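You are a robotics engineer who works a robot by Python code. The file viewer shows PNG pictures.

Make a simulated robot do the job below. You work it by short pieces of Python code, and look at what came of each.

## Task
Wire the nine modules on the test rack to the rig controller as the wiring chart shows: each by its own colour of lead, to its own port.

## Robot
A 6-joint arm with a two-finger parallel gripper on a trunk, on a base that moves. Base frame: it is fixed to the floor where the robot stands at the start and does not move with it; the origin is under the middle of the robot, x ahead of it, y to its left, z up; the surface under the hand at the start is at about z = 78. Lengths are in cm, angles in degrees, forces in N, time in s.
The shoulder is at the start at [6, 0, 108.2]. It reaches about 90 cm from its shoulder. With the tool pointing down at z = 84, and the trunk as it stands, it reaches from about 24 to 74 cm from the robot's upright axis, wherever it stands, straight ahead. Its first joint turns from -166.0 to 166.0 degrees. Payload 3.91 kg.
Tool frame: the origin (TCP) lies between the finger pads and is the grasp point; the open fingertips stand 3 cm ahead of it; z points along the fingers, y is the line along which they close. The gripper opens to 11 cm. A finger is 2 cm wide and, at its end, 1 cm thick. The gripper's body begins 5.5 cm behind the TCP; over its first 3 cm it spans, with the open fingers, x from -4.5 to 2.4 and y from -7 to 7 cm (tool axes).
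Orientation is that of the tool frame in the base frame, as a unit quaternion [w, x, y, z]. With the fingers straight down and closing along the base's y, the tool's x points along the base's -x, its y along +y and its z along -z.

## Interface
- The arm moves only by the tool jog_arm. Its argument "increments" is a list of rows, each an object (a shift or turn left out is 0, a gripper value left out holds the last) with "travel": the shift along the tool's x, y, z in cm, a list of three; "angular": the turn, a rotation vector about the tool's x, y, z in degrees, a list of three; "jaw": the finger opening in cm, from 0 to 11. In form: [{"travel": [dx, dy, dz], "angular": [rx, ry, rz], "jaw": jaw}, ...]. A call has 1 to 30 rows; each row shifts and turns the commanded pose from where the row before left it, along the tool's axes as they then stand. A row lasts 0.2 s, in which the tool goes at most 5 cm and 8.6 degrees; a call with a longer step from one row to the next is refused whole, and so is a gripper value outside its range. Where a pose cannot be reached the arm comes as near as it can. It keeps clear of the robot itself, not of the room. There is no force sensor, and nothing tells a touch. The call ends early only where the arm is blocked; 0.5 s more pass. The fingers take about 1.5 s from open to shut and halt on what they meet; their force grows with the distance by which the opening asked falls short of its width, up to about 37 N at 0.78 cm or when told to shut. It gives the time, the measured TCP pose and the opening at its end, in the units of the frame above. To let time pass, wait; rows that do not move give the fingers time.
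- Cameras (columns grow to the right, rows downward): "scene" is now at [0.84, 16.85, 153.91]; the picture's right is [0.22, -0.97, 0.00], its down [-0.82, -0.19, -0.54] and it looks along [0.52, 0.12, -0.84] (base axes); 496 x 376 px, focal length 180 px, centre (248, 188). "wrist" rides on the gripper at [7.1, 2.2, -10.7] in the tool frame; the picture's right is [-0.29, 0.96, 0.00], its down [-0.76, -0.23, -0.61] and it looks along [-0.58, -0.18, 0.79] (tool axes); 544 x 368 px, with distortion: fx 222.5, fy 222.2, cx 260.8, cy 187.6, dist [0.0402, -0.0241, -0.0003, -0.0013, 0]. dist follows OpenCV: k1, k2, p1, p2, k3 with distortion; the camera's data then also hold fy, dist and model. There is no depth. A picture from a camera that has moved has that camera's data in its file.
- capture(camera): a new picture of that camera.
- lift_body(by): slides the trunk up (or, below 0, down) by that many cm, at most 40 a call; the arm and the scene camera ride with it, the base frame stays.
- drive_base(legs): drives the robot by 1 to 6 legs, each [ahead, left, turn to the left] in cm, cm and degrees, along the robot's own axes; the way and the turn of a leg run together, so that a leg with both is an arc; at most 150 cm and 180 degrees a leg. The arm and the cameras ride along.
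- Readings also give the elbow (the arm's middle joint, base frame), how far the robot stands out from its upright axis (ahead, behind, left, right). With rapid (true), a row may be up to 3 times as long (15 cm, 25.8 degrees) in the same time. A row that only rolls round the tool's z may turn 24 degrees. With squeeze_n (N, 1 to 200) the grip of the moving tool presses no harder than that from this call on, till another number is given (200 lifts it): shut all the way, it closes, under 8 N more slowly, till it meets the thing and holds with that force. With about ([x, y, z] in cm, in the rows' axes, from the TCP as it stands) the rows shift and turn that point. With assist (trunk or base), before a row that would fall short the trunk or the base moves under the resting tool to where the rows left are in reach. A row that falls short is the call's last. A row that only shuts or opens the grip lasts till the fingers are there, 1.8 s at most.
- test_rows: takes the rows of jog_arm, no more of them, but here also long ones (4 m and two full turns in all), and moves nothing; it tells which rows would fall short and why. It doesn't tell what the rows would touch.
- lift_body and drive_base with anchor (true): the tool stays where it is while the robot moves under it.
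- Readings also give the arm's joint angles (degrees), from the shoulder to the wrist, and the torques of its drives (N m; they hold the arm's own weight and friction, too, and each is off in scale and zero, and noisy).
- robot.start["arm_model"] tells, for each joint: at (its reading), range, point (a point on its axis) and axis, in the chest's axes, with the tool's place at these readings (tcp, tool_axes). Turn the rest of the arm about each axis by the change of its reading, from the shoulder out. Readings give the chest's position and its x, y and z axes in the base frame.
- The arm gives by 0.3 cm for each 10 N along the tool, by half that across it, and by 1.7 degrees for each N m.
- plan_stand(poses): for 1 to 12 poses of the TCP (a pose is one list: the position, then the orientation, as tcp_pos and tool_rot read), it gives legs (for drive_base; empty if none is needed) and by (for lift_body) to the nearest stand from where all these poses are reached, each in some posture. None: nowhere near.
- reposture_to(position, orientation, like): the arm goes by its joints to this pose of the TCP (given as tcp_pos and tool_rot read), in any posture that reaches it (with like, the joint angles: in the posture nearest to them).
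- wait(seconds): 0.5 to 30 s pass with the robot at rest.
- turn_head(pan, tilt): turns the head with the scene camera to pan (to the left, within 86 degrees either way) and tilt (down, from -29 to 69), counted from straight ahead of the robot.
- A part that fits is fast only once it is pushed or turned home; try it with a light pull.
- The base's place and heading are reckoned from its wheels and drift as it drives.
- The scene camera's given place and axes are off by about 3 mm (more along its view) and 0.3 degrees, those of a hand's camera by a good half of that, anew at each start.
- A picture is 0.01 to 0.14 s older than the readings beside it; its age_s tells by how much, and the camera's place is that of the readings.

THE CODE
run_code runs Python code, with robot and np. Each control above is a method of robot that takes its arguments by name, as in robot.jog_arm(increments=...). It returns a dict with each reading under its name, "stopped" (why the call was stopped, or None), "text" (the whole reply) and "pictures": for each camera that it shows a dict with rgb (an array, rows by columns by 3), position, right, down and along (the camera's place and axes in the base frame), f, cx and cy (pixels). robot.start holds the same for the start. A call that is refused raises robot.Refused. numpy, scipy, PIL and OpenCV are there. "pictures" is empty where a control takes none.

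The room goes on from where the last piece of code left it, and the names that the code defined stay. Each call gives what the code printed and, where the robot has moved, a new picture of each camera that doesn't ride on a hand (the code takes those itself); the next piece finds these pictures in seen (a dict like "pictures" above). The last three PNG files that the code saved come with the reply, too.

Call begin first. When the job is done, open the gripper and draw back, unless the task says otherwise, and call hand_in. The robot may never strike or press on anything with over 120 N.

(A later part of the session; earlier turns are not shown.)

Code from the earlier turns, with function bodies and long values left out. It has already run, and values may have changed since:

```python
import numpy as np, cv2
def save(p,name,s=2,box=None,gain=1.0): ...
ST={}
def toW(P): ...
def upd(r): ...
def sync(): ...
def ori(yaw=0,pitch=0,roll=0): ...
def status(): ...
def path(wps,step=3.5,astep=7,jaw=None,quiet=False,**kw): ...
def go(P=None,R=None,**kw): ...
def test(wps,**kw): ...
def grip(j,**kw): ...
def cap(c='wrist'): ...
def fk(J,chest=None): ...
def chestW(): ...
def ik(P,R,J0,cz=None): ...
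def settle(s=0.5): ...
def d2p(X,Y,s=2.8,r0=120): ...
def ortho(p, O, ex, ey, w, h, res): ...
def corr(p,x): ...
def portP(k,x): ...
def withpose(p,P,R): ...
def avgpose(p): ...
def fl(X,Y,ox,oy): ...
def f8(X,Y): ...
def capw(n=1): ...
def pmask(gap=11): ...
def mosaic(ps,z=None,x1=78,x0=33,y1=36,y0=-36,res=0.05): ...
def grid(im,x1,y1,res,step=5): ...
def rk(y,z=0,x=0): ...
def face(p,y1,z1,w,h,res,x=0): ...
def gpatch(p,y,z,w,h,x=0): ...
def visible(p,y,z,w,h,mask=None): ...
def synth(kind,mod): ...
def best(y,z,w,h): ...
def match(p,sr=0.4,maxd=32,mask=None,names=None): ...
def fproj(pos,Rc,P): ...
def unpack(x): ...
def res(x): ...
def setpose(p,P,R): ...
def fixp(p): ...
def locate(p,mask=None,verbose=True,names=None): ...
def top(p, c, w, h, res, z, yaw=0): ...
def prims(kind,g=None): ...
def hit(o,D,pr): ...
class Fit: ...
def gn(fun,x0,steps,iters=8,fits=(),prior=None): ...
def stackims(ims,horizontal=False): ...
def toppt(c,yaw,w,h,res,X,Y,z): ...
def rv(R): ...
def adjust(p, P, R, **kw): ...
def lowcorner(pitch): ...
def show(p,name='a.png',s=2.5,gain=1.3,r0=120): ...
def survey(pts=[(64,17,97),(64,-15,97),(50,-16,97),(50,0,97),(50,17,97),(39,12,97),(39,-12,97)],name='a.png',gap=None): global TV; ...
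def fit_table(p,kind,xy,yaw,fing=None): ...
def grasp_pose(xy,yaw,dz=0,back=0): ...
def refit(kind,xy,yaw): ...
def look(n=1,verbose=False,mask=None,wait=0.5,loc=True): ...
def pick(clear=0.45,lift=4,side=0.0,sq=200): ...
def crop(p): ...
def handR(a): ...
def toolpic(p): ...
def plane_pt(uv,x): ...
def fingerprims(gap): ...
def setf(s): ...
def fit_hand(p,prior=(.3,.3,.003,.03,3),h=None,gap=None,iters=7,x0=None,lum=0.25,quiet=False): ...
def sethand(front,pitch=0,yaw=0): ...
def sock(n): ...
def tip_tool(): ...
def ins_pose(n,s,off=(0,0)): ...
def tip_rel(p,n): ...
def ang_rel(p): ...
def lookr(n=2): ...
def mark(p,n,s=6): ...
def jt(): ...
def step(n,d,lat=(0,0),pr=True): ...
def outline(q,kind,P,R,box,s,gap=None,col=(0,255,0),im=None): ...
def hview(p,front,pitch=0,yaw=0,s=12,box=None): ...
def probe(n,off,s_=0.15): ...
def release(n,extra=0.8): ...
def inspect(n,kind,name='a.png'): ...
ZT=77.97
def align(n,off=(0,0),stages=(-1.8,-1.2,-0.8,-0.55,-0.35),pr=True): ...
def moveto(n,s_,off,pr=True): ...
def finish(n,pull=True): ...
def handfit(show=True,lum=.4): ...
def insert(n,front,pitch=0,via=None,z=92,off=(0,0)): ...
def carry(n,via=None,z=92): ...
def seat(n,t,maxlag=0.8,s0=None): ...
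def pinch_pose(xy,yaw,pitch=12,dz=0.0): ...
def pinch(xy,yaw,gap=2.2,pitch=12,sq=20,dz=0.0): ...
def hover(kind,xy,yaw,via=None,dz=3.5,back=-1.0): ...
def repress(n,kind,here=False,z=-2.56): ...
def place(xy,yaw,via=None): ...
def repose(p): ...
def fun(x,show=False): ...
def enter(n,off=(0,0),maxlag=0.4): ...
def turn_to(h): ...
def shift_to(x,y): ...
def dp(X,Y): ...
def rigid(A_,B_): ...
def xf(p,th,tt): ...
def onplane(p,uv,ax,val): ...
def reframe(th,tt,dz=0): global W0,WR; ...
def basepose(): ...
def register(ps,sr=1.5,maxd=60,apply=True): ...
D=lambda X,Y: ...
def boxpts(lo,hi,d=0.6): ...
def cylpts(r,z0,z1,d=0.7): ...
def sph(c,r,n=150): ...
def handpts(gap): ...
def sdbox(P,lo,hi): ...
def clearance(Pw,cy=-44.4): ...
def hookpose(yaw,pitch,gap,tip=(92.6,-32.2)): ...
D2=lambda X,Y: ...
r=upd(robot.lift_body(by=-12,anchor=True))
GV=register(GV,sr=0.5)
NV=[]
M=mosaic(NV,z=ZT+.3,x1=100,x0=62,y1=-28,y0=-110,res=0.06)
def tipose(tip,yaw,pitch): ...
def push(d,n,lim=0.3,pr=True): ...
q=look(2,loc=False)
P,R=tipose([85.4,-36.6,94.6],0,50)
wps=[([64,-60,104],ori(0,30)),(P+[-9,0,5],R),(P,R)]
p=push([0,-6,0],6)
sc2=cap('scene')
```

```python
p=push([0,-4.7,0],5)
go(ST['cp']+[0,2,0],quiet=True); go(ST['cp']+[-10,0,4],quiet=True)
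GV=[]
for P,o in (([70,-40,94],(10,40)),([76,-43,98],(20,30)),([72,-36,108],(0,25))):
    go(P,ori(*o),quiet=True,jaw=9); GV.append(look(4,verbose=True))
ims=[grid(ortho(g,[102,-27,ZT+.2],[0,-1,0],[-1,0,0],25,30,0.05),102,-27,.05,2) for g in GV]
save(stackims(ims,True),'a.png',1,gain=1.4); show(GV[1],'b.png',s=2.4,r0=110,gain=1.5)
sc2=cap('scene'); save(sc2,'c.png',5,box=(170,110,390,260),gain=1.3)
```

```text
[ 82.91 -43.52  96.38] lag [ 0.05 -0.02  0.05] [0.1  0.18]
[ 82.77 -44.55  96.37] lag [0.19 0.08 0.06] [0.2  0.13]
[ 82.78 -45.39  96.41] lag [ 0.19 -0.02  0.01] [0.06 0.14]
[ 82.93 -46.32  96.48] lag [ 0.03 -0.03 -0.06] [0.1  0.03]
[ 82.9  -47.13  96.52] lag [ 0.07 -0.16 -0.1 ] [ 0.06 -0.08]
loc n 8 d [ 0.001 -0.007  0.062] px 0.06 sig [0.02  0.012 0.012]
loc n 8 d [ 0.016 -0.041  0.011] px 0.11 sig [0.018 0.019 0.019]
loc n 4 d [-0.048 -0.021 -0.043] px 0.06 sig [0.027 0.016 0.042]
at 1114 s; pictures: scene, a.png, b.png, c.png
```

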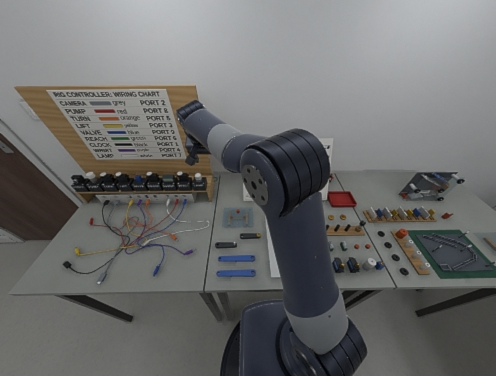

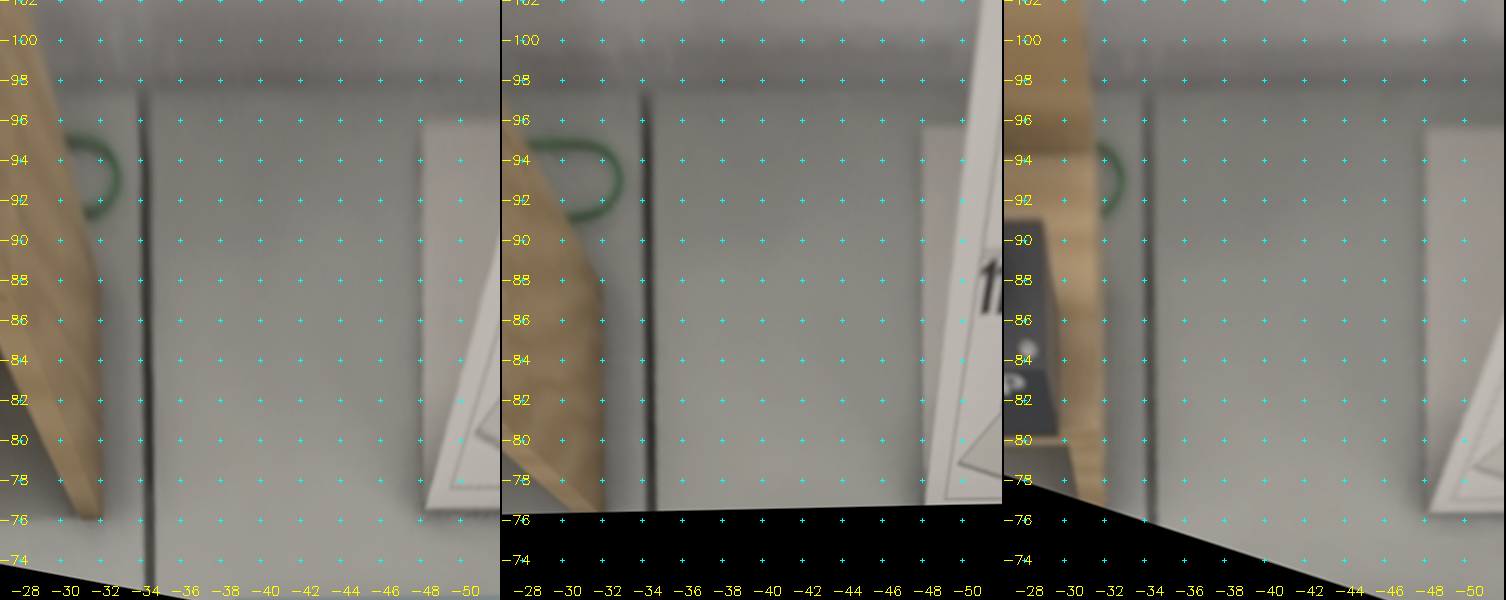

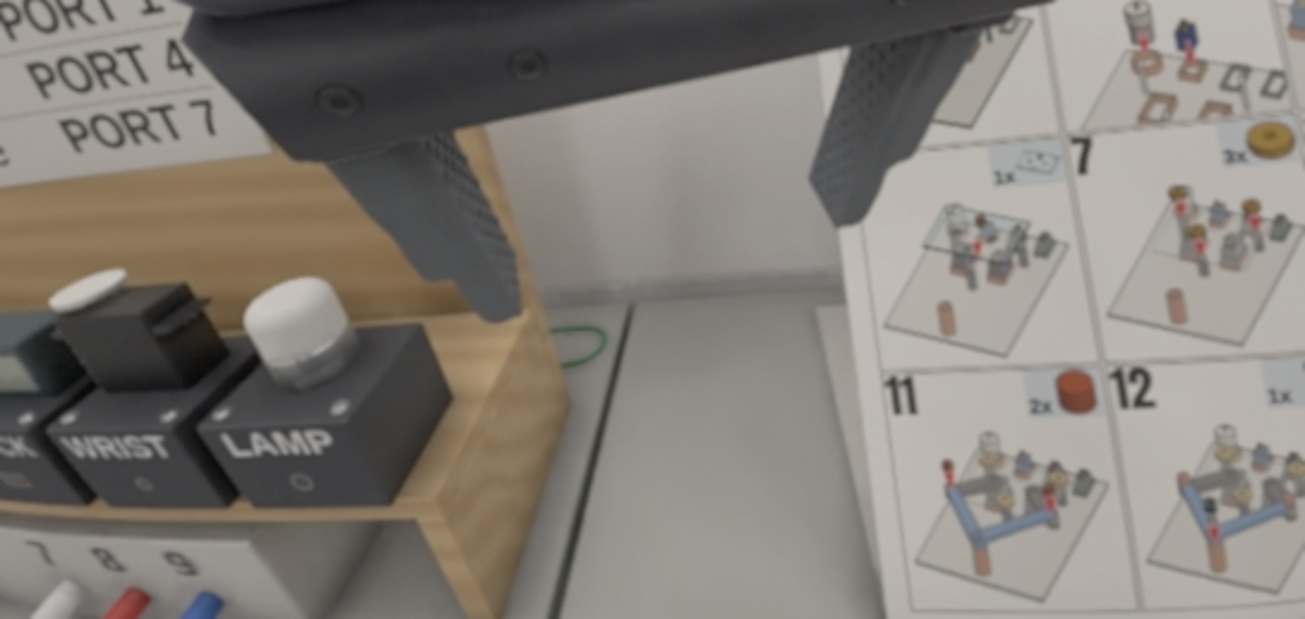

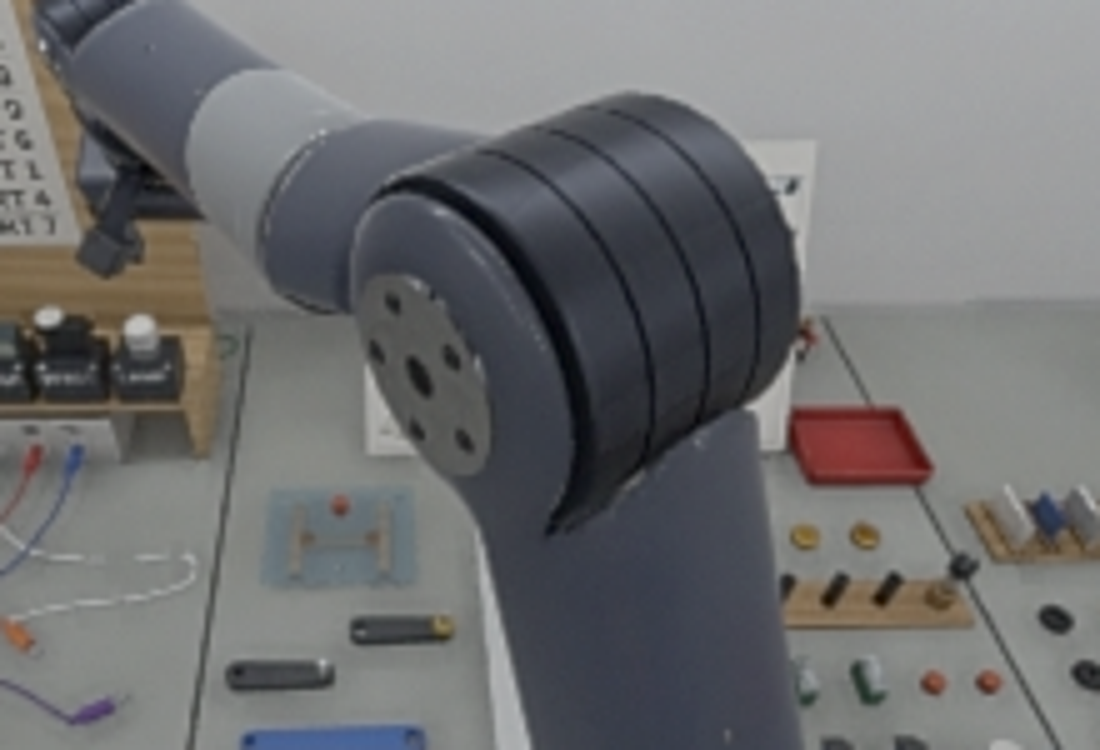

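```python
CY=-47.9
def cl(v,cy=CY):
    R=ori(v[3],v[4]); return clearance(handpts(v[5])@R.T+v[:3],cy)
resu=[]
for yaw in (20,24,28,32):
    for pitch in (30,35,40):
        for gap in (7,8,9,10):
            P,R=hookpose(yaw,pitch,gap,(93.0,-32.15)); c=cl(np.r_[P,yaw,pitch,gap]); resu.append((min(c['board'],c['shelf'],c['wall']+.4,c['card']+.3),yaw,pitch,gap,c,P))
resu.sort(key=lambda a:-a[0])
for r_ in resu[:6]: print(round(r_[0],2),r_[1:4],{k:round(v,1) for k,v in r_[4].items()},r_[5].round(2))
_,yaw,pitch,gap,_,PG=resu[0]; goal=np.r_[PG,yaw,pitch,gap]
way=[np.r_[72,-41,94,5,pitch,2],np.r_[80,-40.5,88,5,pitch,2],np.r_[86,-39.5,85,8,pitch,2],np.r_[90,-38.2,83.2,14,pitch,2],goal+[0,-0.8,1.5,-3,0,-4],goal+[0,0,1.2,0,0,0],goal]
from scipy.optimize import minimize
def score(v):
    c=cl(v); return min(c['board'],c['shelf'],c['lamp'],c['bulb'],c['wall']+.4,c['card'])
for i in (1,2,3,4):
    v=way[i]; s=minimize(lambda a:-score(np.r_[v[0],a[0],v[2],a[1],v[4:]])+0.003*(a[1]-v[3])**2,[v[1],v[3]],method='Nelder-Mead',options=dict(maxfev=60,xatol=.05,fatol=.02,initial_simplex=[[v[1],v[3]],[v[1]+.7,v[3]],[v[1],v[3]+4]]))
    way[i]=np.r_[v[0],s.x[0],v[2],s.x[1],v[4:]]
J=[-25,50,0,60,0,40,0]
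for a,b in zip(way[:-1],way[1:]):
    cs=[cl(a+(b-a)*t) for t in np.linspace(0,1,6)]; J,e=ik(b[:3],ori(b[3],b[4]),J)
    c0,CR=chestW(); pts=fk(J)[2]; el,wr=CR@pts[2]+c0,CR@pts[4]+c0; fa=clearance(np.linspace(el,wr,20),CY)
    print(b.round(2),{k:round(min(c[k] for c in cs),1) for k in cs[0]},J,e,'forearm',round(min(fa.values())-4.2,1))
```

```text
0.85 (32, 40, 8) {'board': 1.1, 'shelf': 1.9, 'lamp': 6.0, 'bulb': 7.7, 'wall': 0.5, 'card': 0.5} [ 94.13 -36.16  80.94]
0.84 (32, 35, 8) {'board': 1.1, 'shelf': 1.9, 'lamp': 6.0, 'bulb': 7.7, 'wall': 0.4, 'card': 1.2} [ 94.36 -36.02  81.03]
0.76 (32, 30, 8) {'board': 1.1, 'shelf': 1.9, 'lamp': 6.1, 'bulb': 7.8, 'wall': 0.4, 'card': 2.0} [ 94.58 -35.88  81.1 ]
0.75 (28, 40, 8) {'board': 0.8, 'shelf': 1.5, 'lamp': 5.3, 'bulb': 7.0, 'wall': 1.0, 'card': 1.6} [ 93.85 -36.23  80.94]
0.75 (28, 40, 9) {'board': 0.8, 'shelf': 1.5, 'lamp': 5.8, 'bulb': 7.5, 'wall': 0.6, 'card': 1.1} [ 94.09 -36.67  80.94]
0.75 (28, 30, 8) {'board': 0.8, 'shelf': 1.5, 'lamp': 5.6, 'bulb': 7.3, 'wall': 0.8, 'card': 2.6} [ 94.32 -35.98  81.1 ]
[ 80.   -40.72  88.     3.87  40.     2.  ] {'board': 7.3, 'shelf': 5.7, 'lamp': 4.7, 'bulb': 5.9, 'wall': 16.8, 'card': 4.7} [-28.   50.9   0.   73.6 -40.7  23.   56.8] 0.0 forearm 13.1
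[ 86.   -39.12  85.     7.57  40.     2.  ] {'board': 3.1, 'shelf': 2.5, 'lamp': 3.4, 'bulb': 4.9, 'wall': 10.7, 'card': 2.4} [-25.9  61.3   0.   58.5 -28.4  24.1  40. ] 0.0 forearm 8.8
[ 90.   -38.57  83.2   25.68  40.     2.  ] {'board': 2.0, 'shelf': 2.5, 'lamp': 3.4, 'bulb': 4.9, 'wall': 6.3, 'card': 1.0} [-21.   68.2   0.   47.6   8.5  24.5 -11.8] 0.0 forearm 3.9
[ 94.13 -38.85  82.44  14.79  40.     4.  ] {'board': 1.9, 'shelf': 2.7, 'lamp': 5.4, 'bulb': 7.0, 'wall': 2.1, 'card': 2.0} [-21.7  75.8   0.   33.   -7.6  31.6  11.2] 0.0 forearm 2.8
[ 94.13 -36.16  82.14  32.    40.     8.  ] {'board': 1.1, 'shelf': 1.9, 'lamp': 5.9, 'bulb': 7.6, 'wall': 0.5, 'card': 0.9} [-20.5  78.6   0.   27.5  13.7  35.3 -20.7] 0.0 forearm 1.2
[ 94.13 -36.16  80.94  32.    40.     8.  ] {'board': 1.1, 'shelf': 1.9, 'lamp': 6.0, 'bulb': 7.7, 'wall': 0.5, 'card': 0.5} [-20.5  79.8   0.   27.2  14.   34.4 -21. ] 0.0 forearm 1.0
at 1114 s; pictures: none, as the robot has not moved
```

```python
PG,RG=hookpose(28.5,40,8,(93.0,-32.15)); goal=np.r_[PG,28.5,40,8]
way=[np.r_[72,-41,94,5,40,2],np.r_[80,-40.7,88,4,40,2],np.r_[86,-39.1,85,7.5,40,2],np.r_[90,-38.7,83.2,15,40,2],np.r_[93.4,-38.0,82.3,22,40,4],goal+[0,0,1.2,0,0,0]]
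for a,b in zip(way,way[1:]+[goal]):
    cs=[cl(a+(b-a)*t) for t in np.linspace(0,1,6)]; print({k:round(min(c[k] for c in cs),1) for k in cs[0]})
go([68,-41,100],ori(5,35),jaw=2,quiet=True); go(way[0][:3],ori(5,40),quiet=True); p=look(2,mask=pmask(2),verbose=True)
for v in way[1:]:
    adjust(p,v[:3],ori(v[3],v[4]),step=1,astep=3,jaw=v[5]); p=look(2,loc=False); print((p['tcp']-v[:3]).round(2),rv(p['R']@ori(v[3],v[4]).T).round(1),jt(),ST['gap'])
show(p,'a.png',s=2.5,r0=110,gain=1.6)
save(grid(ortho(p,[99,-26,ZT+.2],[0,-1,0],[-1,0,0],16,14,0.02),99,-26,.02,1),'b.png',1,gain=1.6)
```

```text
{'board': 7.3, 'shelf': 5.7, 'lamp': 4.7, 'bulb': 5.9, 'wall': 16.8, 'card': 4.7}
{'board': 3.1, 'shelf': 2.5, 'lamp': 3.4, 'bulb': 4.9, 'wall': 10.7, 'card': 2.5}
{'board': 1.5, 'shelf': 2.3, 'lamp': 3.4, 'bulb': 4.9, 'wall': 6.5, 'card': 1.7}
{'board': 1.4, 'shelf': 2.1, 'lamp': 4.5, 'bulb': 6.0, 'wall': 2.6, 'card': 1.7}
{'board': 0.8, 'shelf': 1.5, 'lamp': 5.4, 'bulb': 7.1, 'wall': 1.0, 'card': 1.7}
{'board': 0.8, 'shelf': 1.5, 'lamp': 5.4, 'bulb': 7.1, 'wall': 1.0, 'card': 1.5}
loc n 7 d [0.061 0.042 0.08 ] px 0.11 sig [0.021 0.012 0.012]
[ 0.25  0.15 -0.12] [ 0.  -0.1  0.4] [  1.74 -19.1   -5.26  -0.25  -0.5    0.21] 2.04
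[-0.11  0.03  0.05] [-0.   0.1 -0.2] [  1.81 -21.77  -6.01  -0.27  -0.65   0.2 ] 2.04
[0.13 0.04 0.05] [-0.2  0.1  0.1] [  1.66 -23.32  -6.46  -0.14  -0.79   0.16] 2.04
[-0.07 -0.13 -0.22] [-0.1  0.  -0.1] [  2.05 -24.78  -6.66   0.05  -0.97   0.09] 4.03
[ 0.02 -0.08  0.15] [ 0.2 -0.2 -0.3] [  1.71 -24.8   -6.77   0.11  -0.83   0.2 ] 7.95
at 1128 s; pictures: scene, a.png, b.png
```

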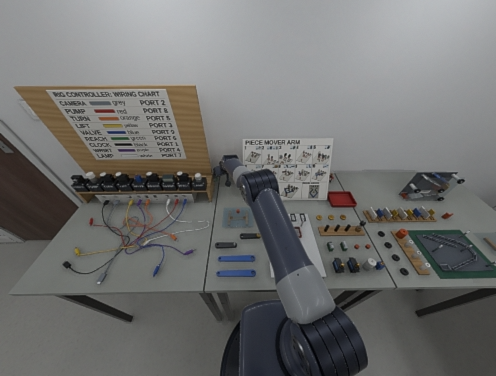

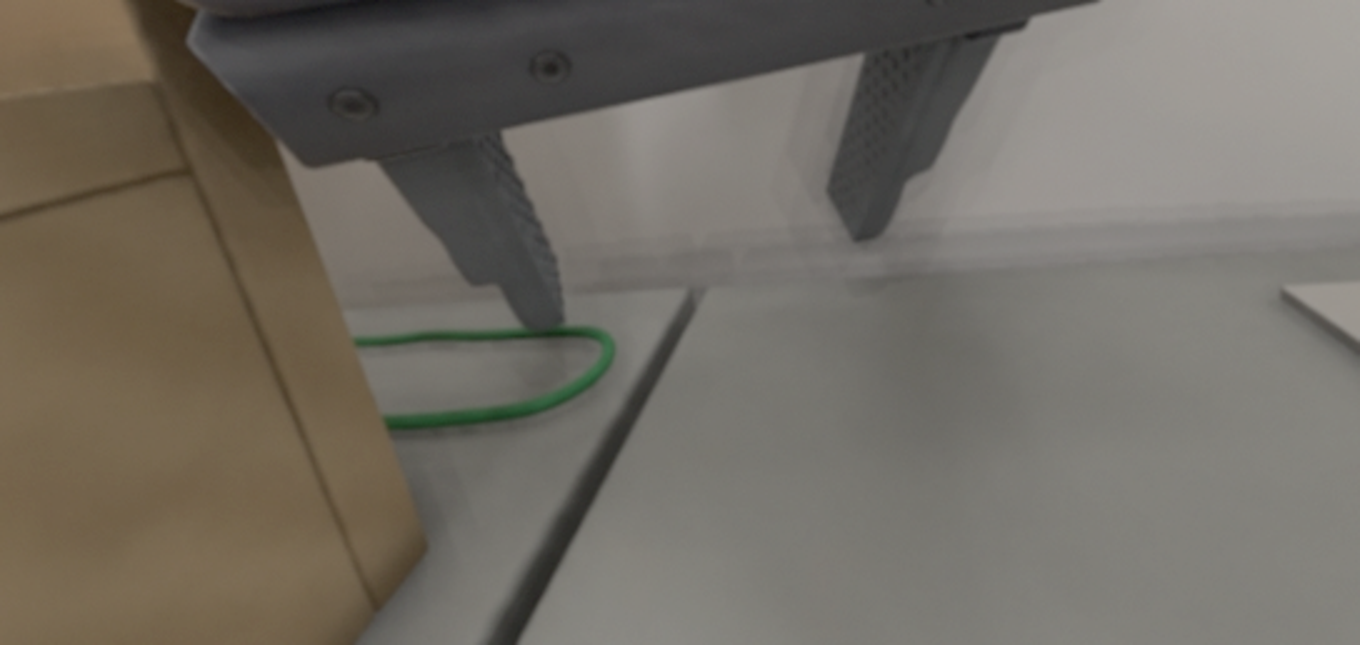

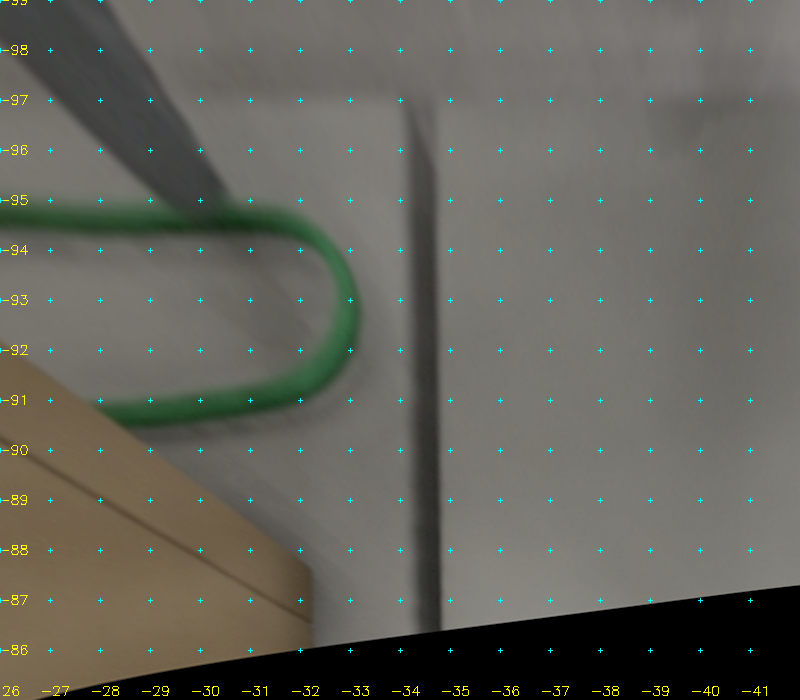

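```python
status()
print(PG, ST['cp'])
import inspect as _insp
print(way)
p=lookr() if False else None
```

```text
t 1127.8 p [ 93.94 -36.23  82.22] err [-0.01  0.04  0.09] [-0.   0.1 -0.2] gap 7.95 J [-21.2, 77.2, 0.0, 30.2, 9.4, 32.9, -13.8] stop None
[ 93.88716975 -36.21987885  80.94092094] [ 93.95168133 -36.26768591  82.13810329]
[array([ 72, -41,  94,   5,  40,   2]), array([ 80. , -40.7,  88. ,   4. ,  40. ,   2. ]), array([ 86. , -39.1,  85. ,   7.5,  40. ,   2. ]), array([ 90. , -38.7,  83.2,  15. ,  40. ,   2. ]), array([ 93.4, -38. ,  82.3,  22. ,  40. ,   4. ]), array([ 93.88716975, -36.21987885,  82.14092094,  28.5       ,  40.        ,   8.        ])]
at 1128 s; pictures: none, as the robot has not moved
```

```python
p=look(2,loc=False)
print(p['tcp'], PG)
adjust(p,PG+[-0.15,0,0.5],RG,step=0.4)
p=look(2,loc=False); print(p['tcp'])
adjust(p,PG+[-0.15,0,0.0],RG,step=0.3)
p=look(2,loc=False); print(p['tcp']); status()
save(p['rgb'][::-1,::-1],'a.png',2.2,gain=1.5)
```

```text
[ 93.90955199 -36.29562329  82.30237428] [ 93.88716975 -36.21987885  80.94092094]
[ 93.67561521 -36.07544661  81.37612009]
[ 93.85418315 -36.2557582   80.97099128]
t 1131.1 p [ 93.84 -36.29  81.01] err [0.   0.04 0.17] [ 0.3  0.4 -0.2] gap 7.95 J [-21.2, 78.5, 0.0, 29.6, 9.6, 32.9, -13.9] stop None
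at 1131 s; pictures: scene, a.png
```

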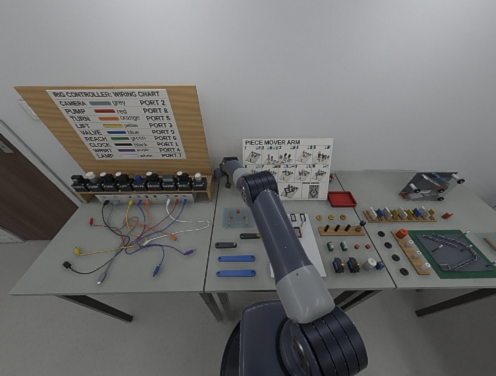

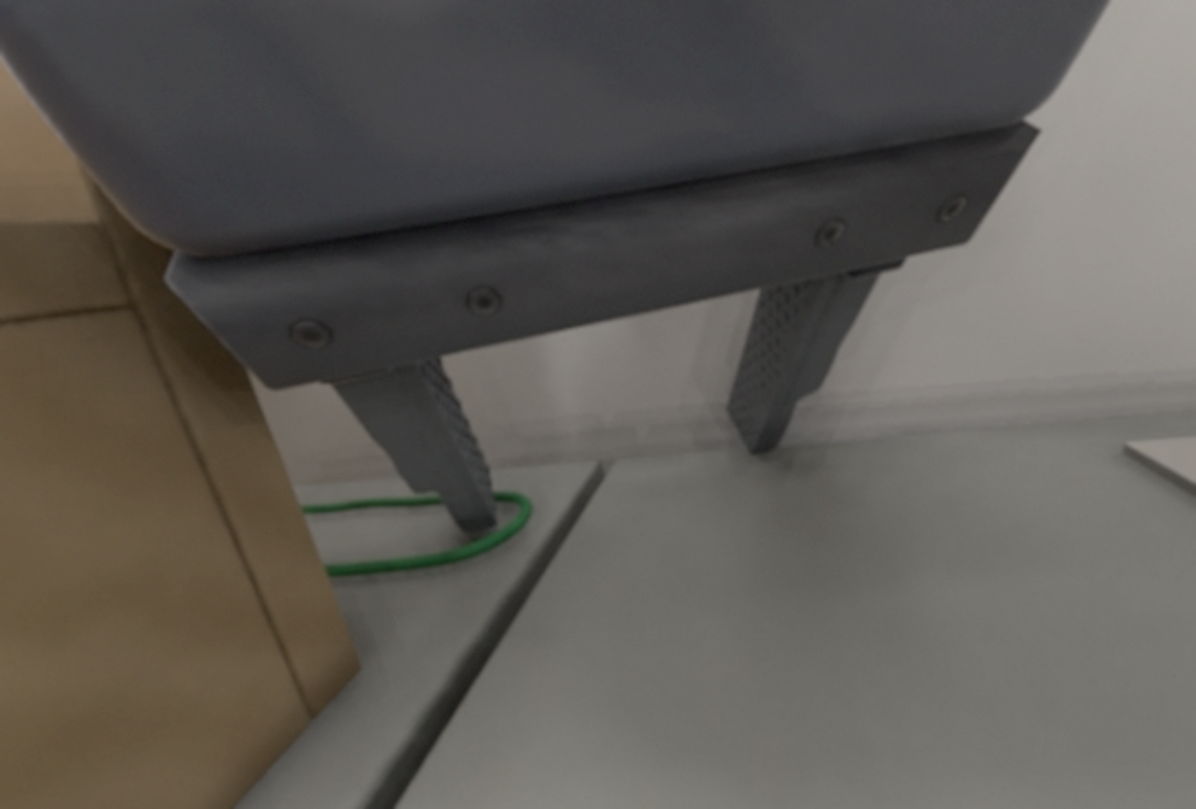

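```python
ims=[]
for g in (6,4,2):
    grip(g,squeeze_n=20); p=look(2,loc=False); print(g,ST['gap'],p['tcp'])
    ims.append(p['rgb'][::-1,::-1][130:330,100:420])
save(stackims(ims,True),'a.png',1.9,gain=1.6)
```

```text
6 5.94 [ 93.77948388 -36.30735366  80.91182297]
4 3.97 [ 93.82733242 -36.33640752  80.94482289]
2 2.06 [ 93.78665325 -36.27887435  80.9682285 ]
at 1136 s; pictures: scene, a.png
```

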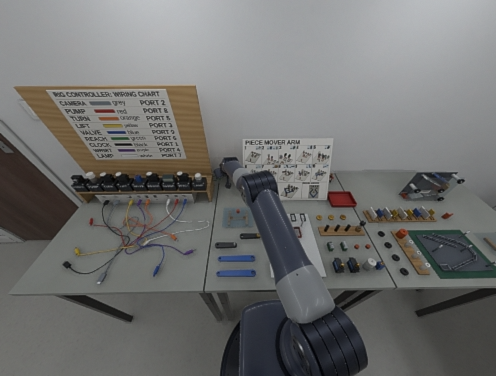

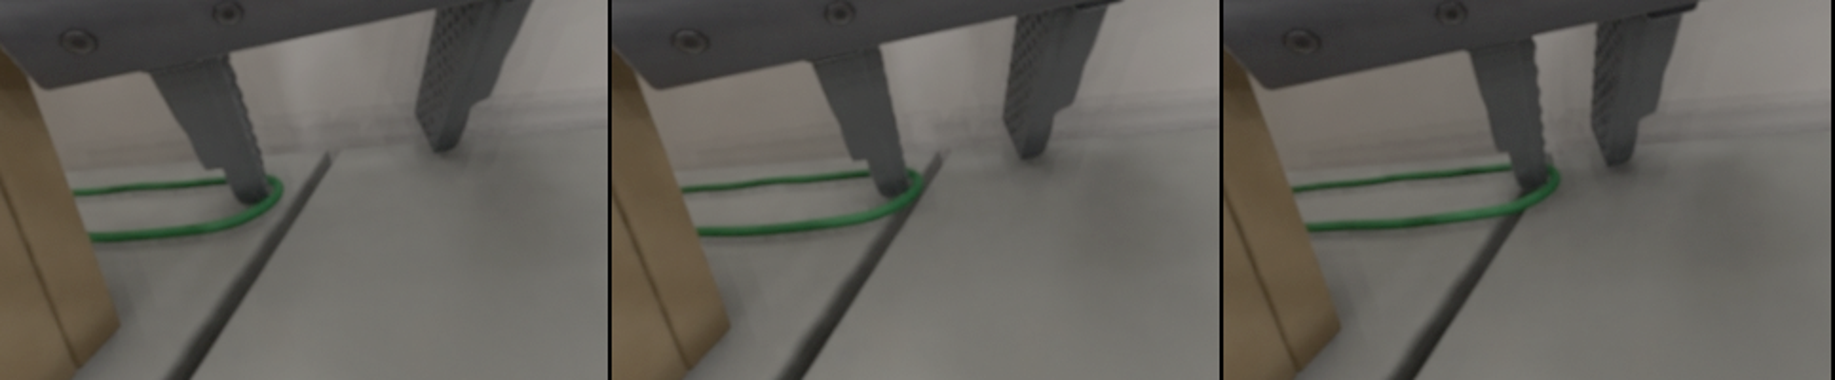

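```python
ims=[]
for g in (1,0):
    grip(g,squeeze_n=20); p=look(2,loc=False); print(g,ST['gap'],p['tcp'])
    ims.append(p['rgb'][::-1,::-1][150:290,160:380])
save(stackims(ims,True),'a.png',3.5,gain=1.6)
```

```text
1 1.08 [ 93.7506004  -36.29222183  80.97102636]
0 0.21 [ 93.7684776  -36.29994091  81.00381886]
at 1138 s; pictures: scene, a.png
```

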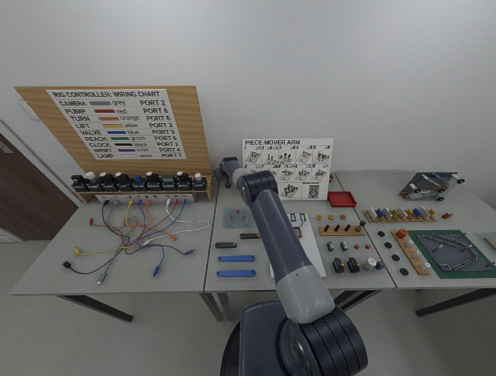

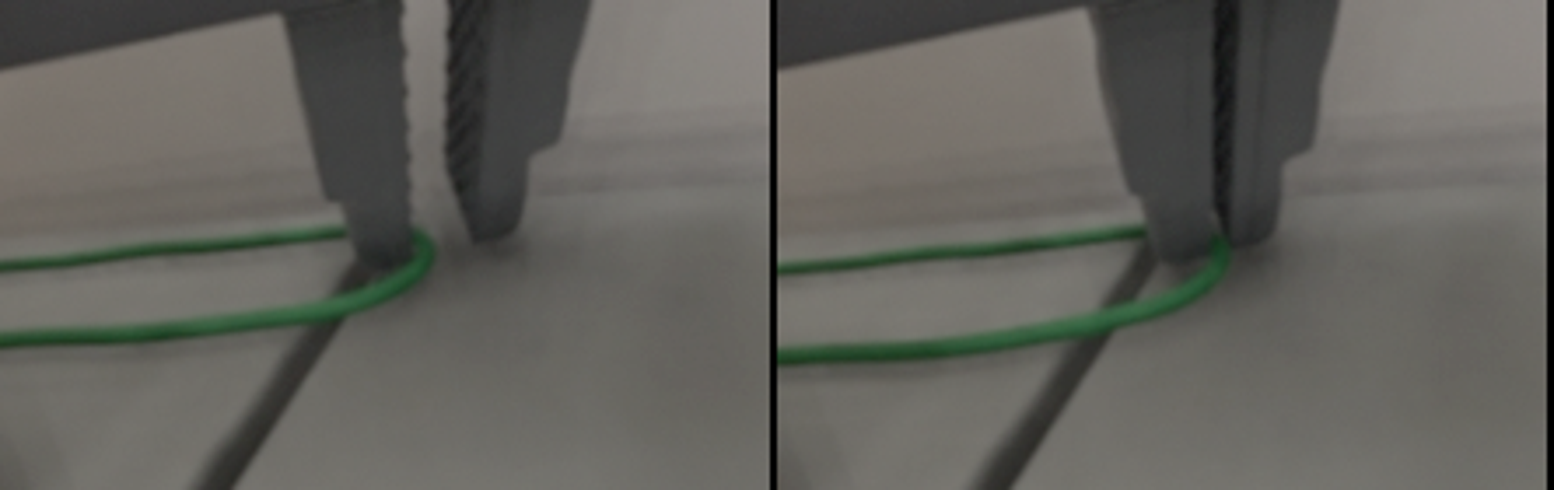

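```python
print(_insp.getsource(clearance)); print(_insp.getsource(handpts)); print(CY)
z=81.25
wd=[np.array(v,float) for v in [(93.8,-36.3,z,28.5,40,.3),(93.4,-38,z,22,40,.3),(90,-38.7,z,15,40,.3),(86,-39.1,z,7.5,40,.3),(82,-40,z,4,40,.3)]]
for a,b in zip(wd[:-1],wd[1:]):
    print([np.round(cl(a+(b-a)*s),1) for s in (0,.33,.66,1)])
for v in [(82,-40,81.2,0,15,2),(80,-40,81.2,0,15,2),(80,-40,95,0,15,2),(80,-40,112,0,15,2),(80,-40,112,0,30,2),(82,-40,100,0,40,2),(82,-40,112,0,40,2)]:
    print(v,cl(np.array(v,float)))
```

```text
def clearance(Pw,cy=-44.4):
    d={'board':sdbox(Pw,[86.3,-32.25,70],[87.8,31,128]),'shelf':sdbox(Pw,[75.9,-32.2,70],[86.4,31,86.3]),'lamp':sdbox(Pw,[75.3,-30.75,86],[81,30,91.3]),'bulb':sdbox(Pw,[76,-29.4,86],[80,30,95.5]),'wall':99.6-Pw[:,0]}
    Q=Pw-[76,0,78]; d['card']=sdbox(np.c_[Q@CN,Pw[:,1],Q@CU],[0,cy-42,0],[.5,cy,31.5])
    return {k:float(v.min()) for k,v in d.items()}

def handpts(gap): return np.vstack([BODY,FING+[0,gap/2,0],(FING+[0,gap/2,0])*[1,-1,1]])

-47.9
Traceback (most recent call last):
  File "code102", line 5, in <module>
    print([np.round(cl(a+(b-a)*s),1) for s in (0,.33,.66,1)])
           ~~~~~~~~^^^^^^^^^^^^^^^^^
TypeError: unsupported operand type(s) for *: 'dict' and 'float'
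at 1138 s; pictures: none, as the robot has not moved
```

```python
def clr(v): return {k:round(x,1) for k,x in cl(np.array(v,float)).items()}
for a,b in zip(wd[:-1],wd[1:]):
    for s in (0,.5): print((a+(b-a)*s).round(1),clr(a+(b-a)*s))
for v in [(82,-40,81.2,4,40,2),(82,-40,81.2,0,15,2),(80,-40,81.2,0,15,2),(80,-40,95,0,15,2),(80,-40,112,0,15,2),(80,-40,112,0,30,2),(82,-40,100,0,40,2),(82,-40,112,0,40,2)]:
    print(v,clr(v))
```

```text
[ 93.8 -36.3  81.2  28.5  40.    0.3] {'board': 0.9, 'shelf': 1.6, 'lamp': 5.4, 'bulb': 7.1, 'wall': 2.9, 'card': 1.5}
[ 93.6 -37.2  81.2  25.2  40.    0.3] {'board': 1.4, 'shelf': 2.0, 'lamp': 5.6, 'bulb': 7.3, 'wall': 3.1, 'card': 1.5}
[ 93.4 -38.   81.2  22.   40.    0.3] {'board': 1.9, 'shelf': 2.5, 'lamp': 5.8, 'bulb': 7.5, 'wall': 3.3, 'card': 1.7}
[ 91.7 -38.4  81.2  18.5  40.    0.3] {'board': 1.5, 'shelf': 2.0, 'lamp': 5.1, 'bulb': 6.7, 'wall': 5.0, 'card': 2.9}
[ 90.  -38.7  81.2  15.   40.    0.3] {'board': 1.5, 'shelf': 1.7, 'lamp': 4.5, 'bulb': 6.0, 'wall': 6.7, 'card': 2.1}
[ 88.  -38.9  81.2  11.2  40.    0.3] {'board': 1.8, 'shelf': 1.7, 'lamp': 3.8, 'bulb': 5.3, 'wall': 8.7, 'card': 1.9}
[ 86.  -39.1  81.2   7.5  40.    0.3] {'board': 3.1, 'shelf': 1.7, 'lamp': 3.4, 'bulb': 4.9, 'wall': 10.8, 'card': 2.4}
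[ 84.  -39.6  81.2   5.8  40.    0.3] {'board': 4.9, 'shelf': 2.1, 'lamp': 3.5, 'bulb': 4.9, 'wall': 12.8, 'card': 2.3}
(82, -40, 81.2, 4, 40, 2) {'board': 5.8, 'shelf': 2.4, 'lamp': 3.8, 'bulb': 5.2, 'wall': 14.8, 'card': 2.2}
(82, -40, 81.2, 0, 15, 2) {'board': 4.0, 'shelf': 2.2, 'lamp': 3.7, 'bulb': 5.1, 'wall': 14.7, 'card': 2.4}
(80, -40, 81.2, 0, 15, 2) {'board': 5.8, 'shelf': 2.2, 'lamp': 3.7, 'bulb': 5.1, 'wall': 16.7, 'card': 2.4}
(80, -40, 95, 0, 15, 2) {'board': 5.8, 'shelf': 8.0, 'lamp': 7.3, 'bulb': 6.6, 'wall': 16.7, 'card': 6.0}
(80, -40, 112, 0, 15, 2) {'board': 5.8, 'shelf': 23.3, 'lamp': 19.0, 'bulb': 15.9, 'wall': 16.7, 'card': 10.4}
(80, -40, 112, 0, 30, 2) {'board': 7.0, 'shelf': 23.3, 'lamp': 19.0, 'bulb': 15.9, 'wall': 17.2, 'card': 10.2}
(82, -40, 100, 0, 40, 2) {'board': 6.0, 'shelf': 12.2, 'lamp': 9.5, 'bulb': 8.7, 'wall': 14.9, 'card': 6.0}
(82, -40, 112, 0, 40, 2) {'board': 6.0, 'shelf': 23.5, 'lamp': 19.3, 'bulb': 16.4, 'wall': 14.9, 'card': 8.8}
at 1138 s; pictures: none, as the robot has not moved
```

```python
go(ST['cp']+[0,0,0.3],step=0.3,quiet=True)
ims=[]
for v in wd[1:4]:
    go(v[:3],ori(v[3],v[4]),step=0.7,astep=2,quiet=True); p=look(1,loc=False); print(ST['gap'],p['tcp'].round(2))
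    ims.append(p['rgb'][::-1,::-1][100:368,60:400])
    if ST['gap']<0.08: break
save(stackims(ims,True),'a.png',1.8,gain=1.6)
```

```text
0.21 [ 93.3  -37.98  81.44]
0.21 [ 90.02 -38.52  81.41]
0.21 [ 86.   -39.08  81.32]
at 1145 s; pictures: scene, a.png
```

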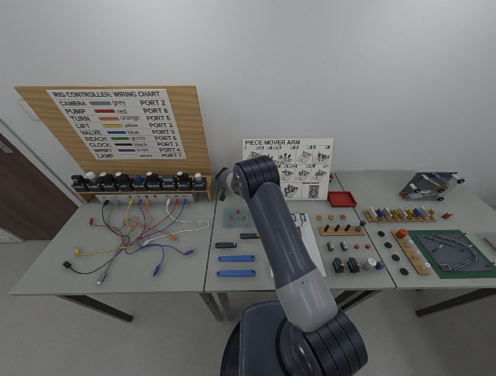

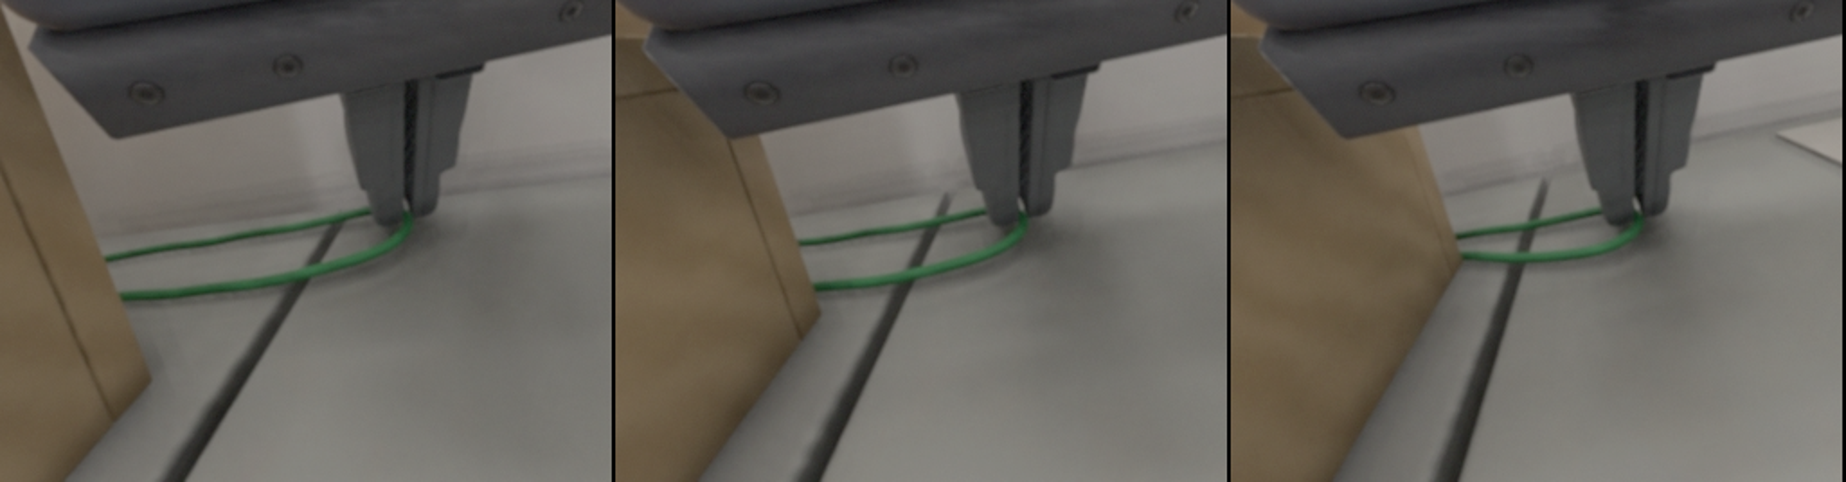

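```python
for z in (83,87,92,98,104,112): print(z,clr((85.5,-40.2,z,2,40,.3)))
print(test([([85.5,-40.2,z],ori(2,40)) for z in (83,90,100,112)]))
ims=[]
for z in (86,93):
    go([85.5,-40.2,z],ori(2,40),step=0.7,astep=2,quiet=True); p=look(1,loc=False); print(ST['gap'],p['tcp'].round(2))
    ims.append(p['rgb'][::-1,::-1])
    if ST['gap']<0.08: break
save(stackims(ims,True),'a.png',1.7,gain=1.6)
```

```text
83 {'board': 3.6, 'shelf': 2.6, 'lamp': 4.1, 'bulb': 5.4, 'wall': 11.4, 'card': 2.0}
87 {'board': 3.6, 'shelf': 4.3, 'lamp': 4.1, 'bulb': 5.4, 'wall': 11.4, 'card': 2.0}
92 {'board': 3.6, 'shelf': 7.4, 'lamp': 5.3, 'bulb': 5.4, 'wall': 11.4, 'card': 2.5}
98 {'board': 3.6, 'shelf': 11.1, 'lamp': 10.2, 'bulb': 7.5, 'wall': 11.4, 'card': 4.6}
104 {'board': 3.6, 'shelf': 16.3, 'lamp': 14.0, 'bulb': 12.4, 'wall': 11.4, 'card': 6.6}
112 {'board': 3.6, 'shelf': 23.8, 'lamp': 20.4, 'bulb': 17.9, 'wall': 11.4, 'card': 7.8}
every row is in reach
{'stopped': None, 'text': 'every row is in reach', 'every row is in reach': '', 'pictures': {}}
0.21 [ 85.38 -40.16  86.13]
0.17 [ 85.41 -40.16  93.15]
at 1150 s; pictures: scene, a.png
```

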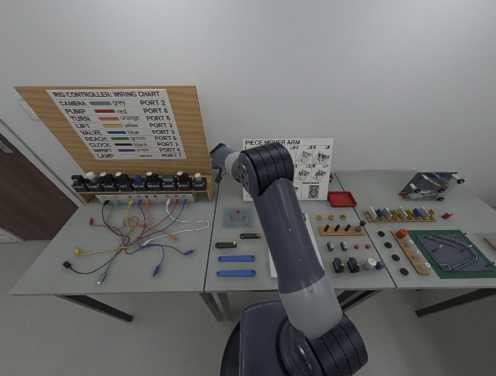

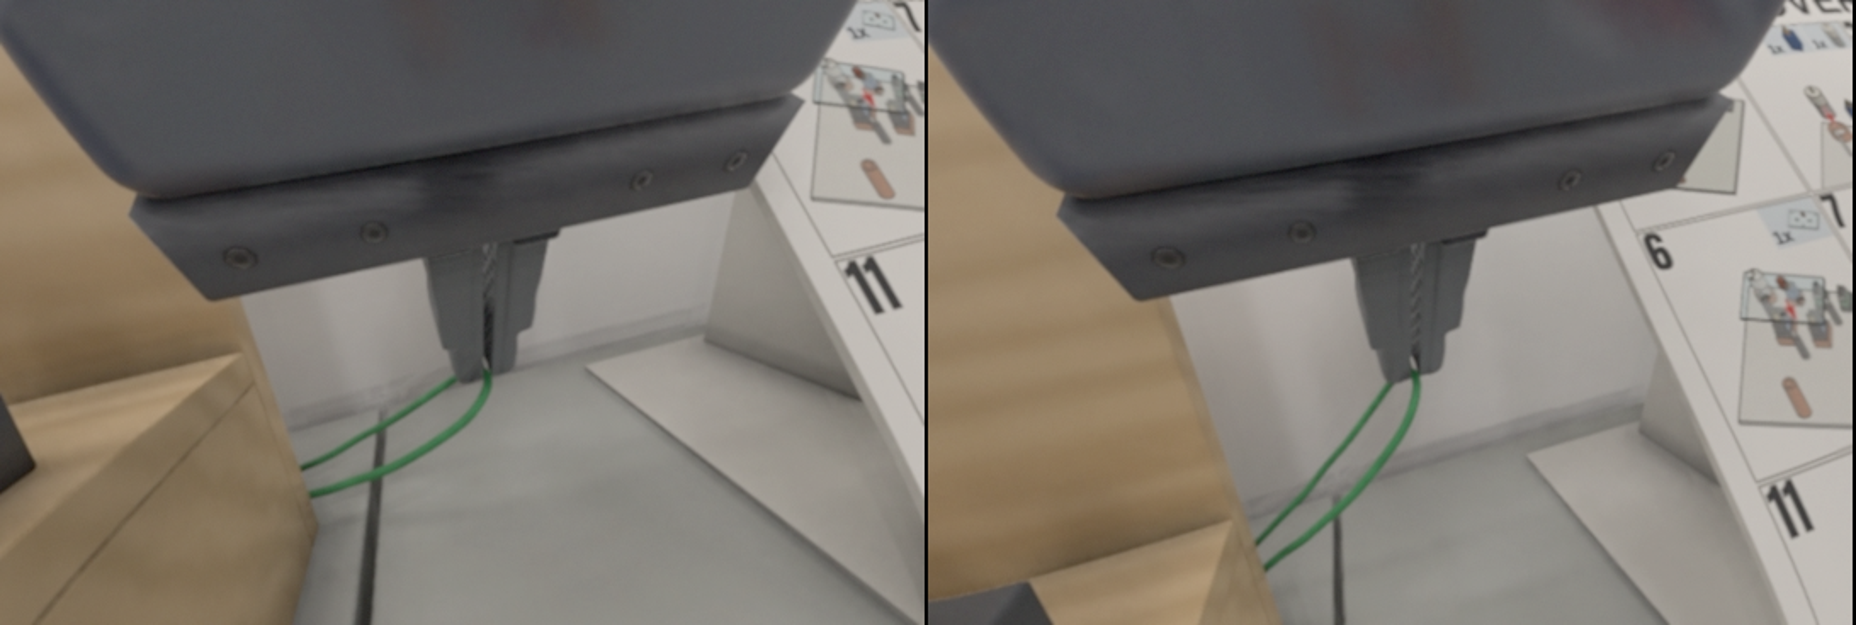

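```python
ims=[];zs=[]
for z in (98,103):
    go([85.5,-40.2,z],ori(2,40),step=0.7,astep=2,quiet=True); p=look(2,loc=False); print(ST['gap'],p['tcp'].round(2))
    ims.append(p['rgb'][::-1,::-1]); zs.append(p['rgb'][::-1,::-1][195:245,260:315])
    if ST['gap']<0.12: break
save(stackims(ims,True),'a.png',1.7,gain=1.6); save(stackims(zs,True),'b.png',10,gain=1.6)
```

```text
0.17 [ 85.43 -40.11  98.16]
0.17 [ 85.32 -40.23 103.09]
at 1156 s; pictures: scene, a.png, b.png
```

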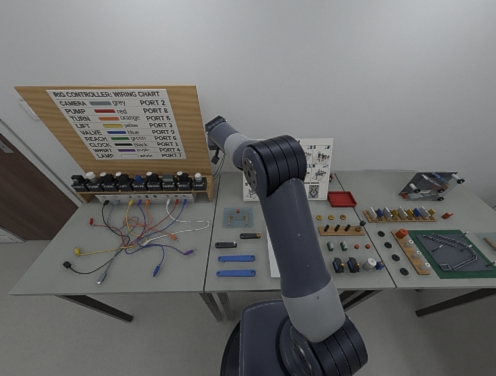

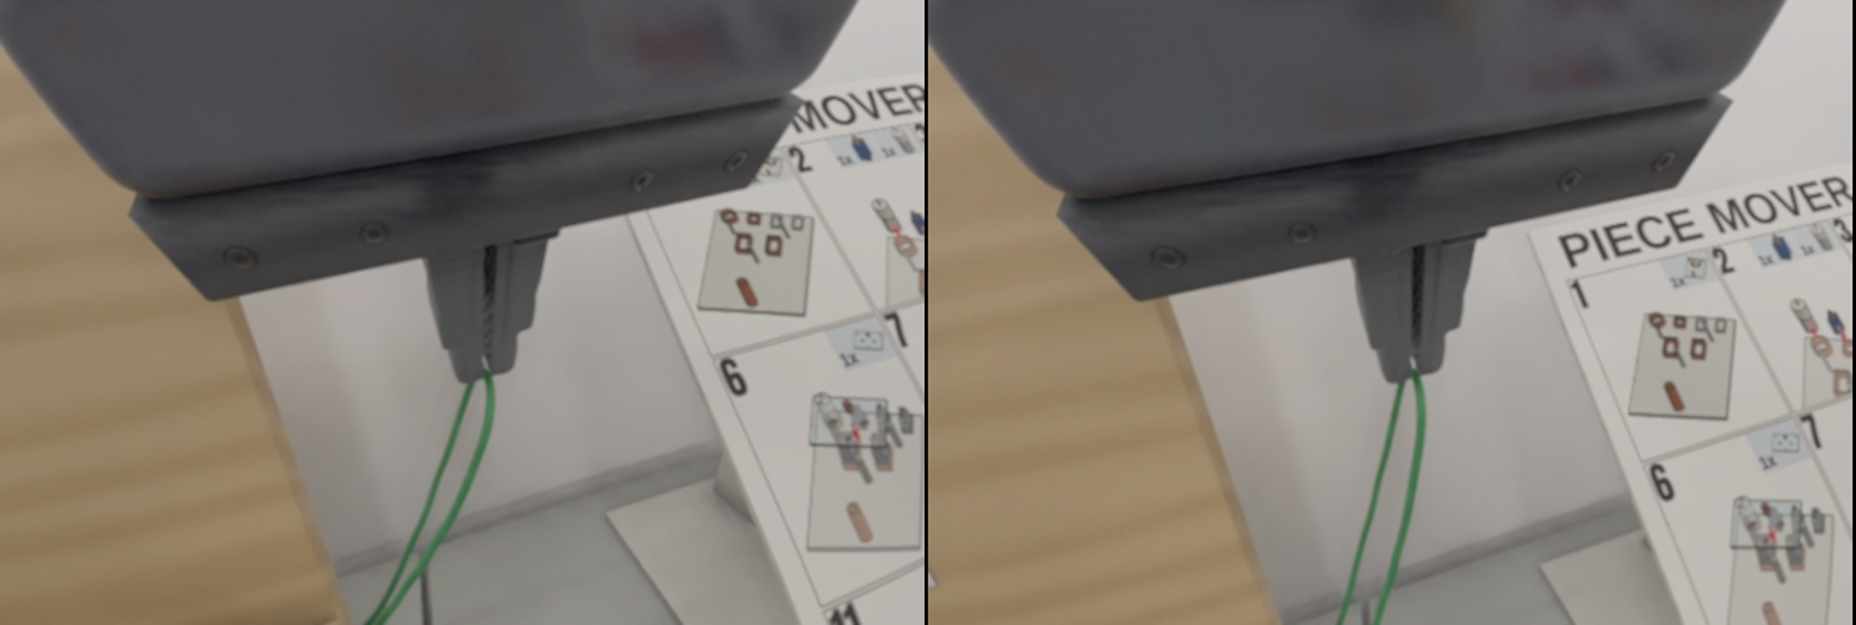

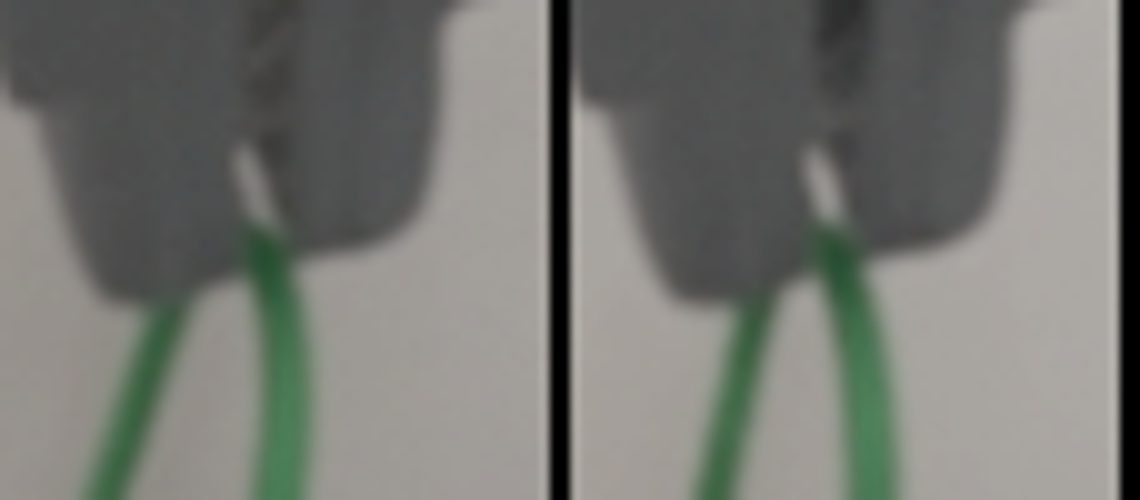

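```python
ims=[]
for z in (107,110,113):
    go([85.5,-40.2,z],ori(2,40),step=0.5,astep=2,quiet=True); settle(1.0); s=cap('scene'); print(ST['gap'])
    ims.append(s['rgb'][110:230,185:265])
    if ST['gap']<0.12: break
save(stackims(ims,True),'a.png',7,gain=1.5)
```

```text
0.16
0.16
0.16
at 1164 s; pictures: scene, a.png
```

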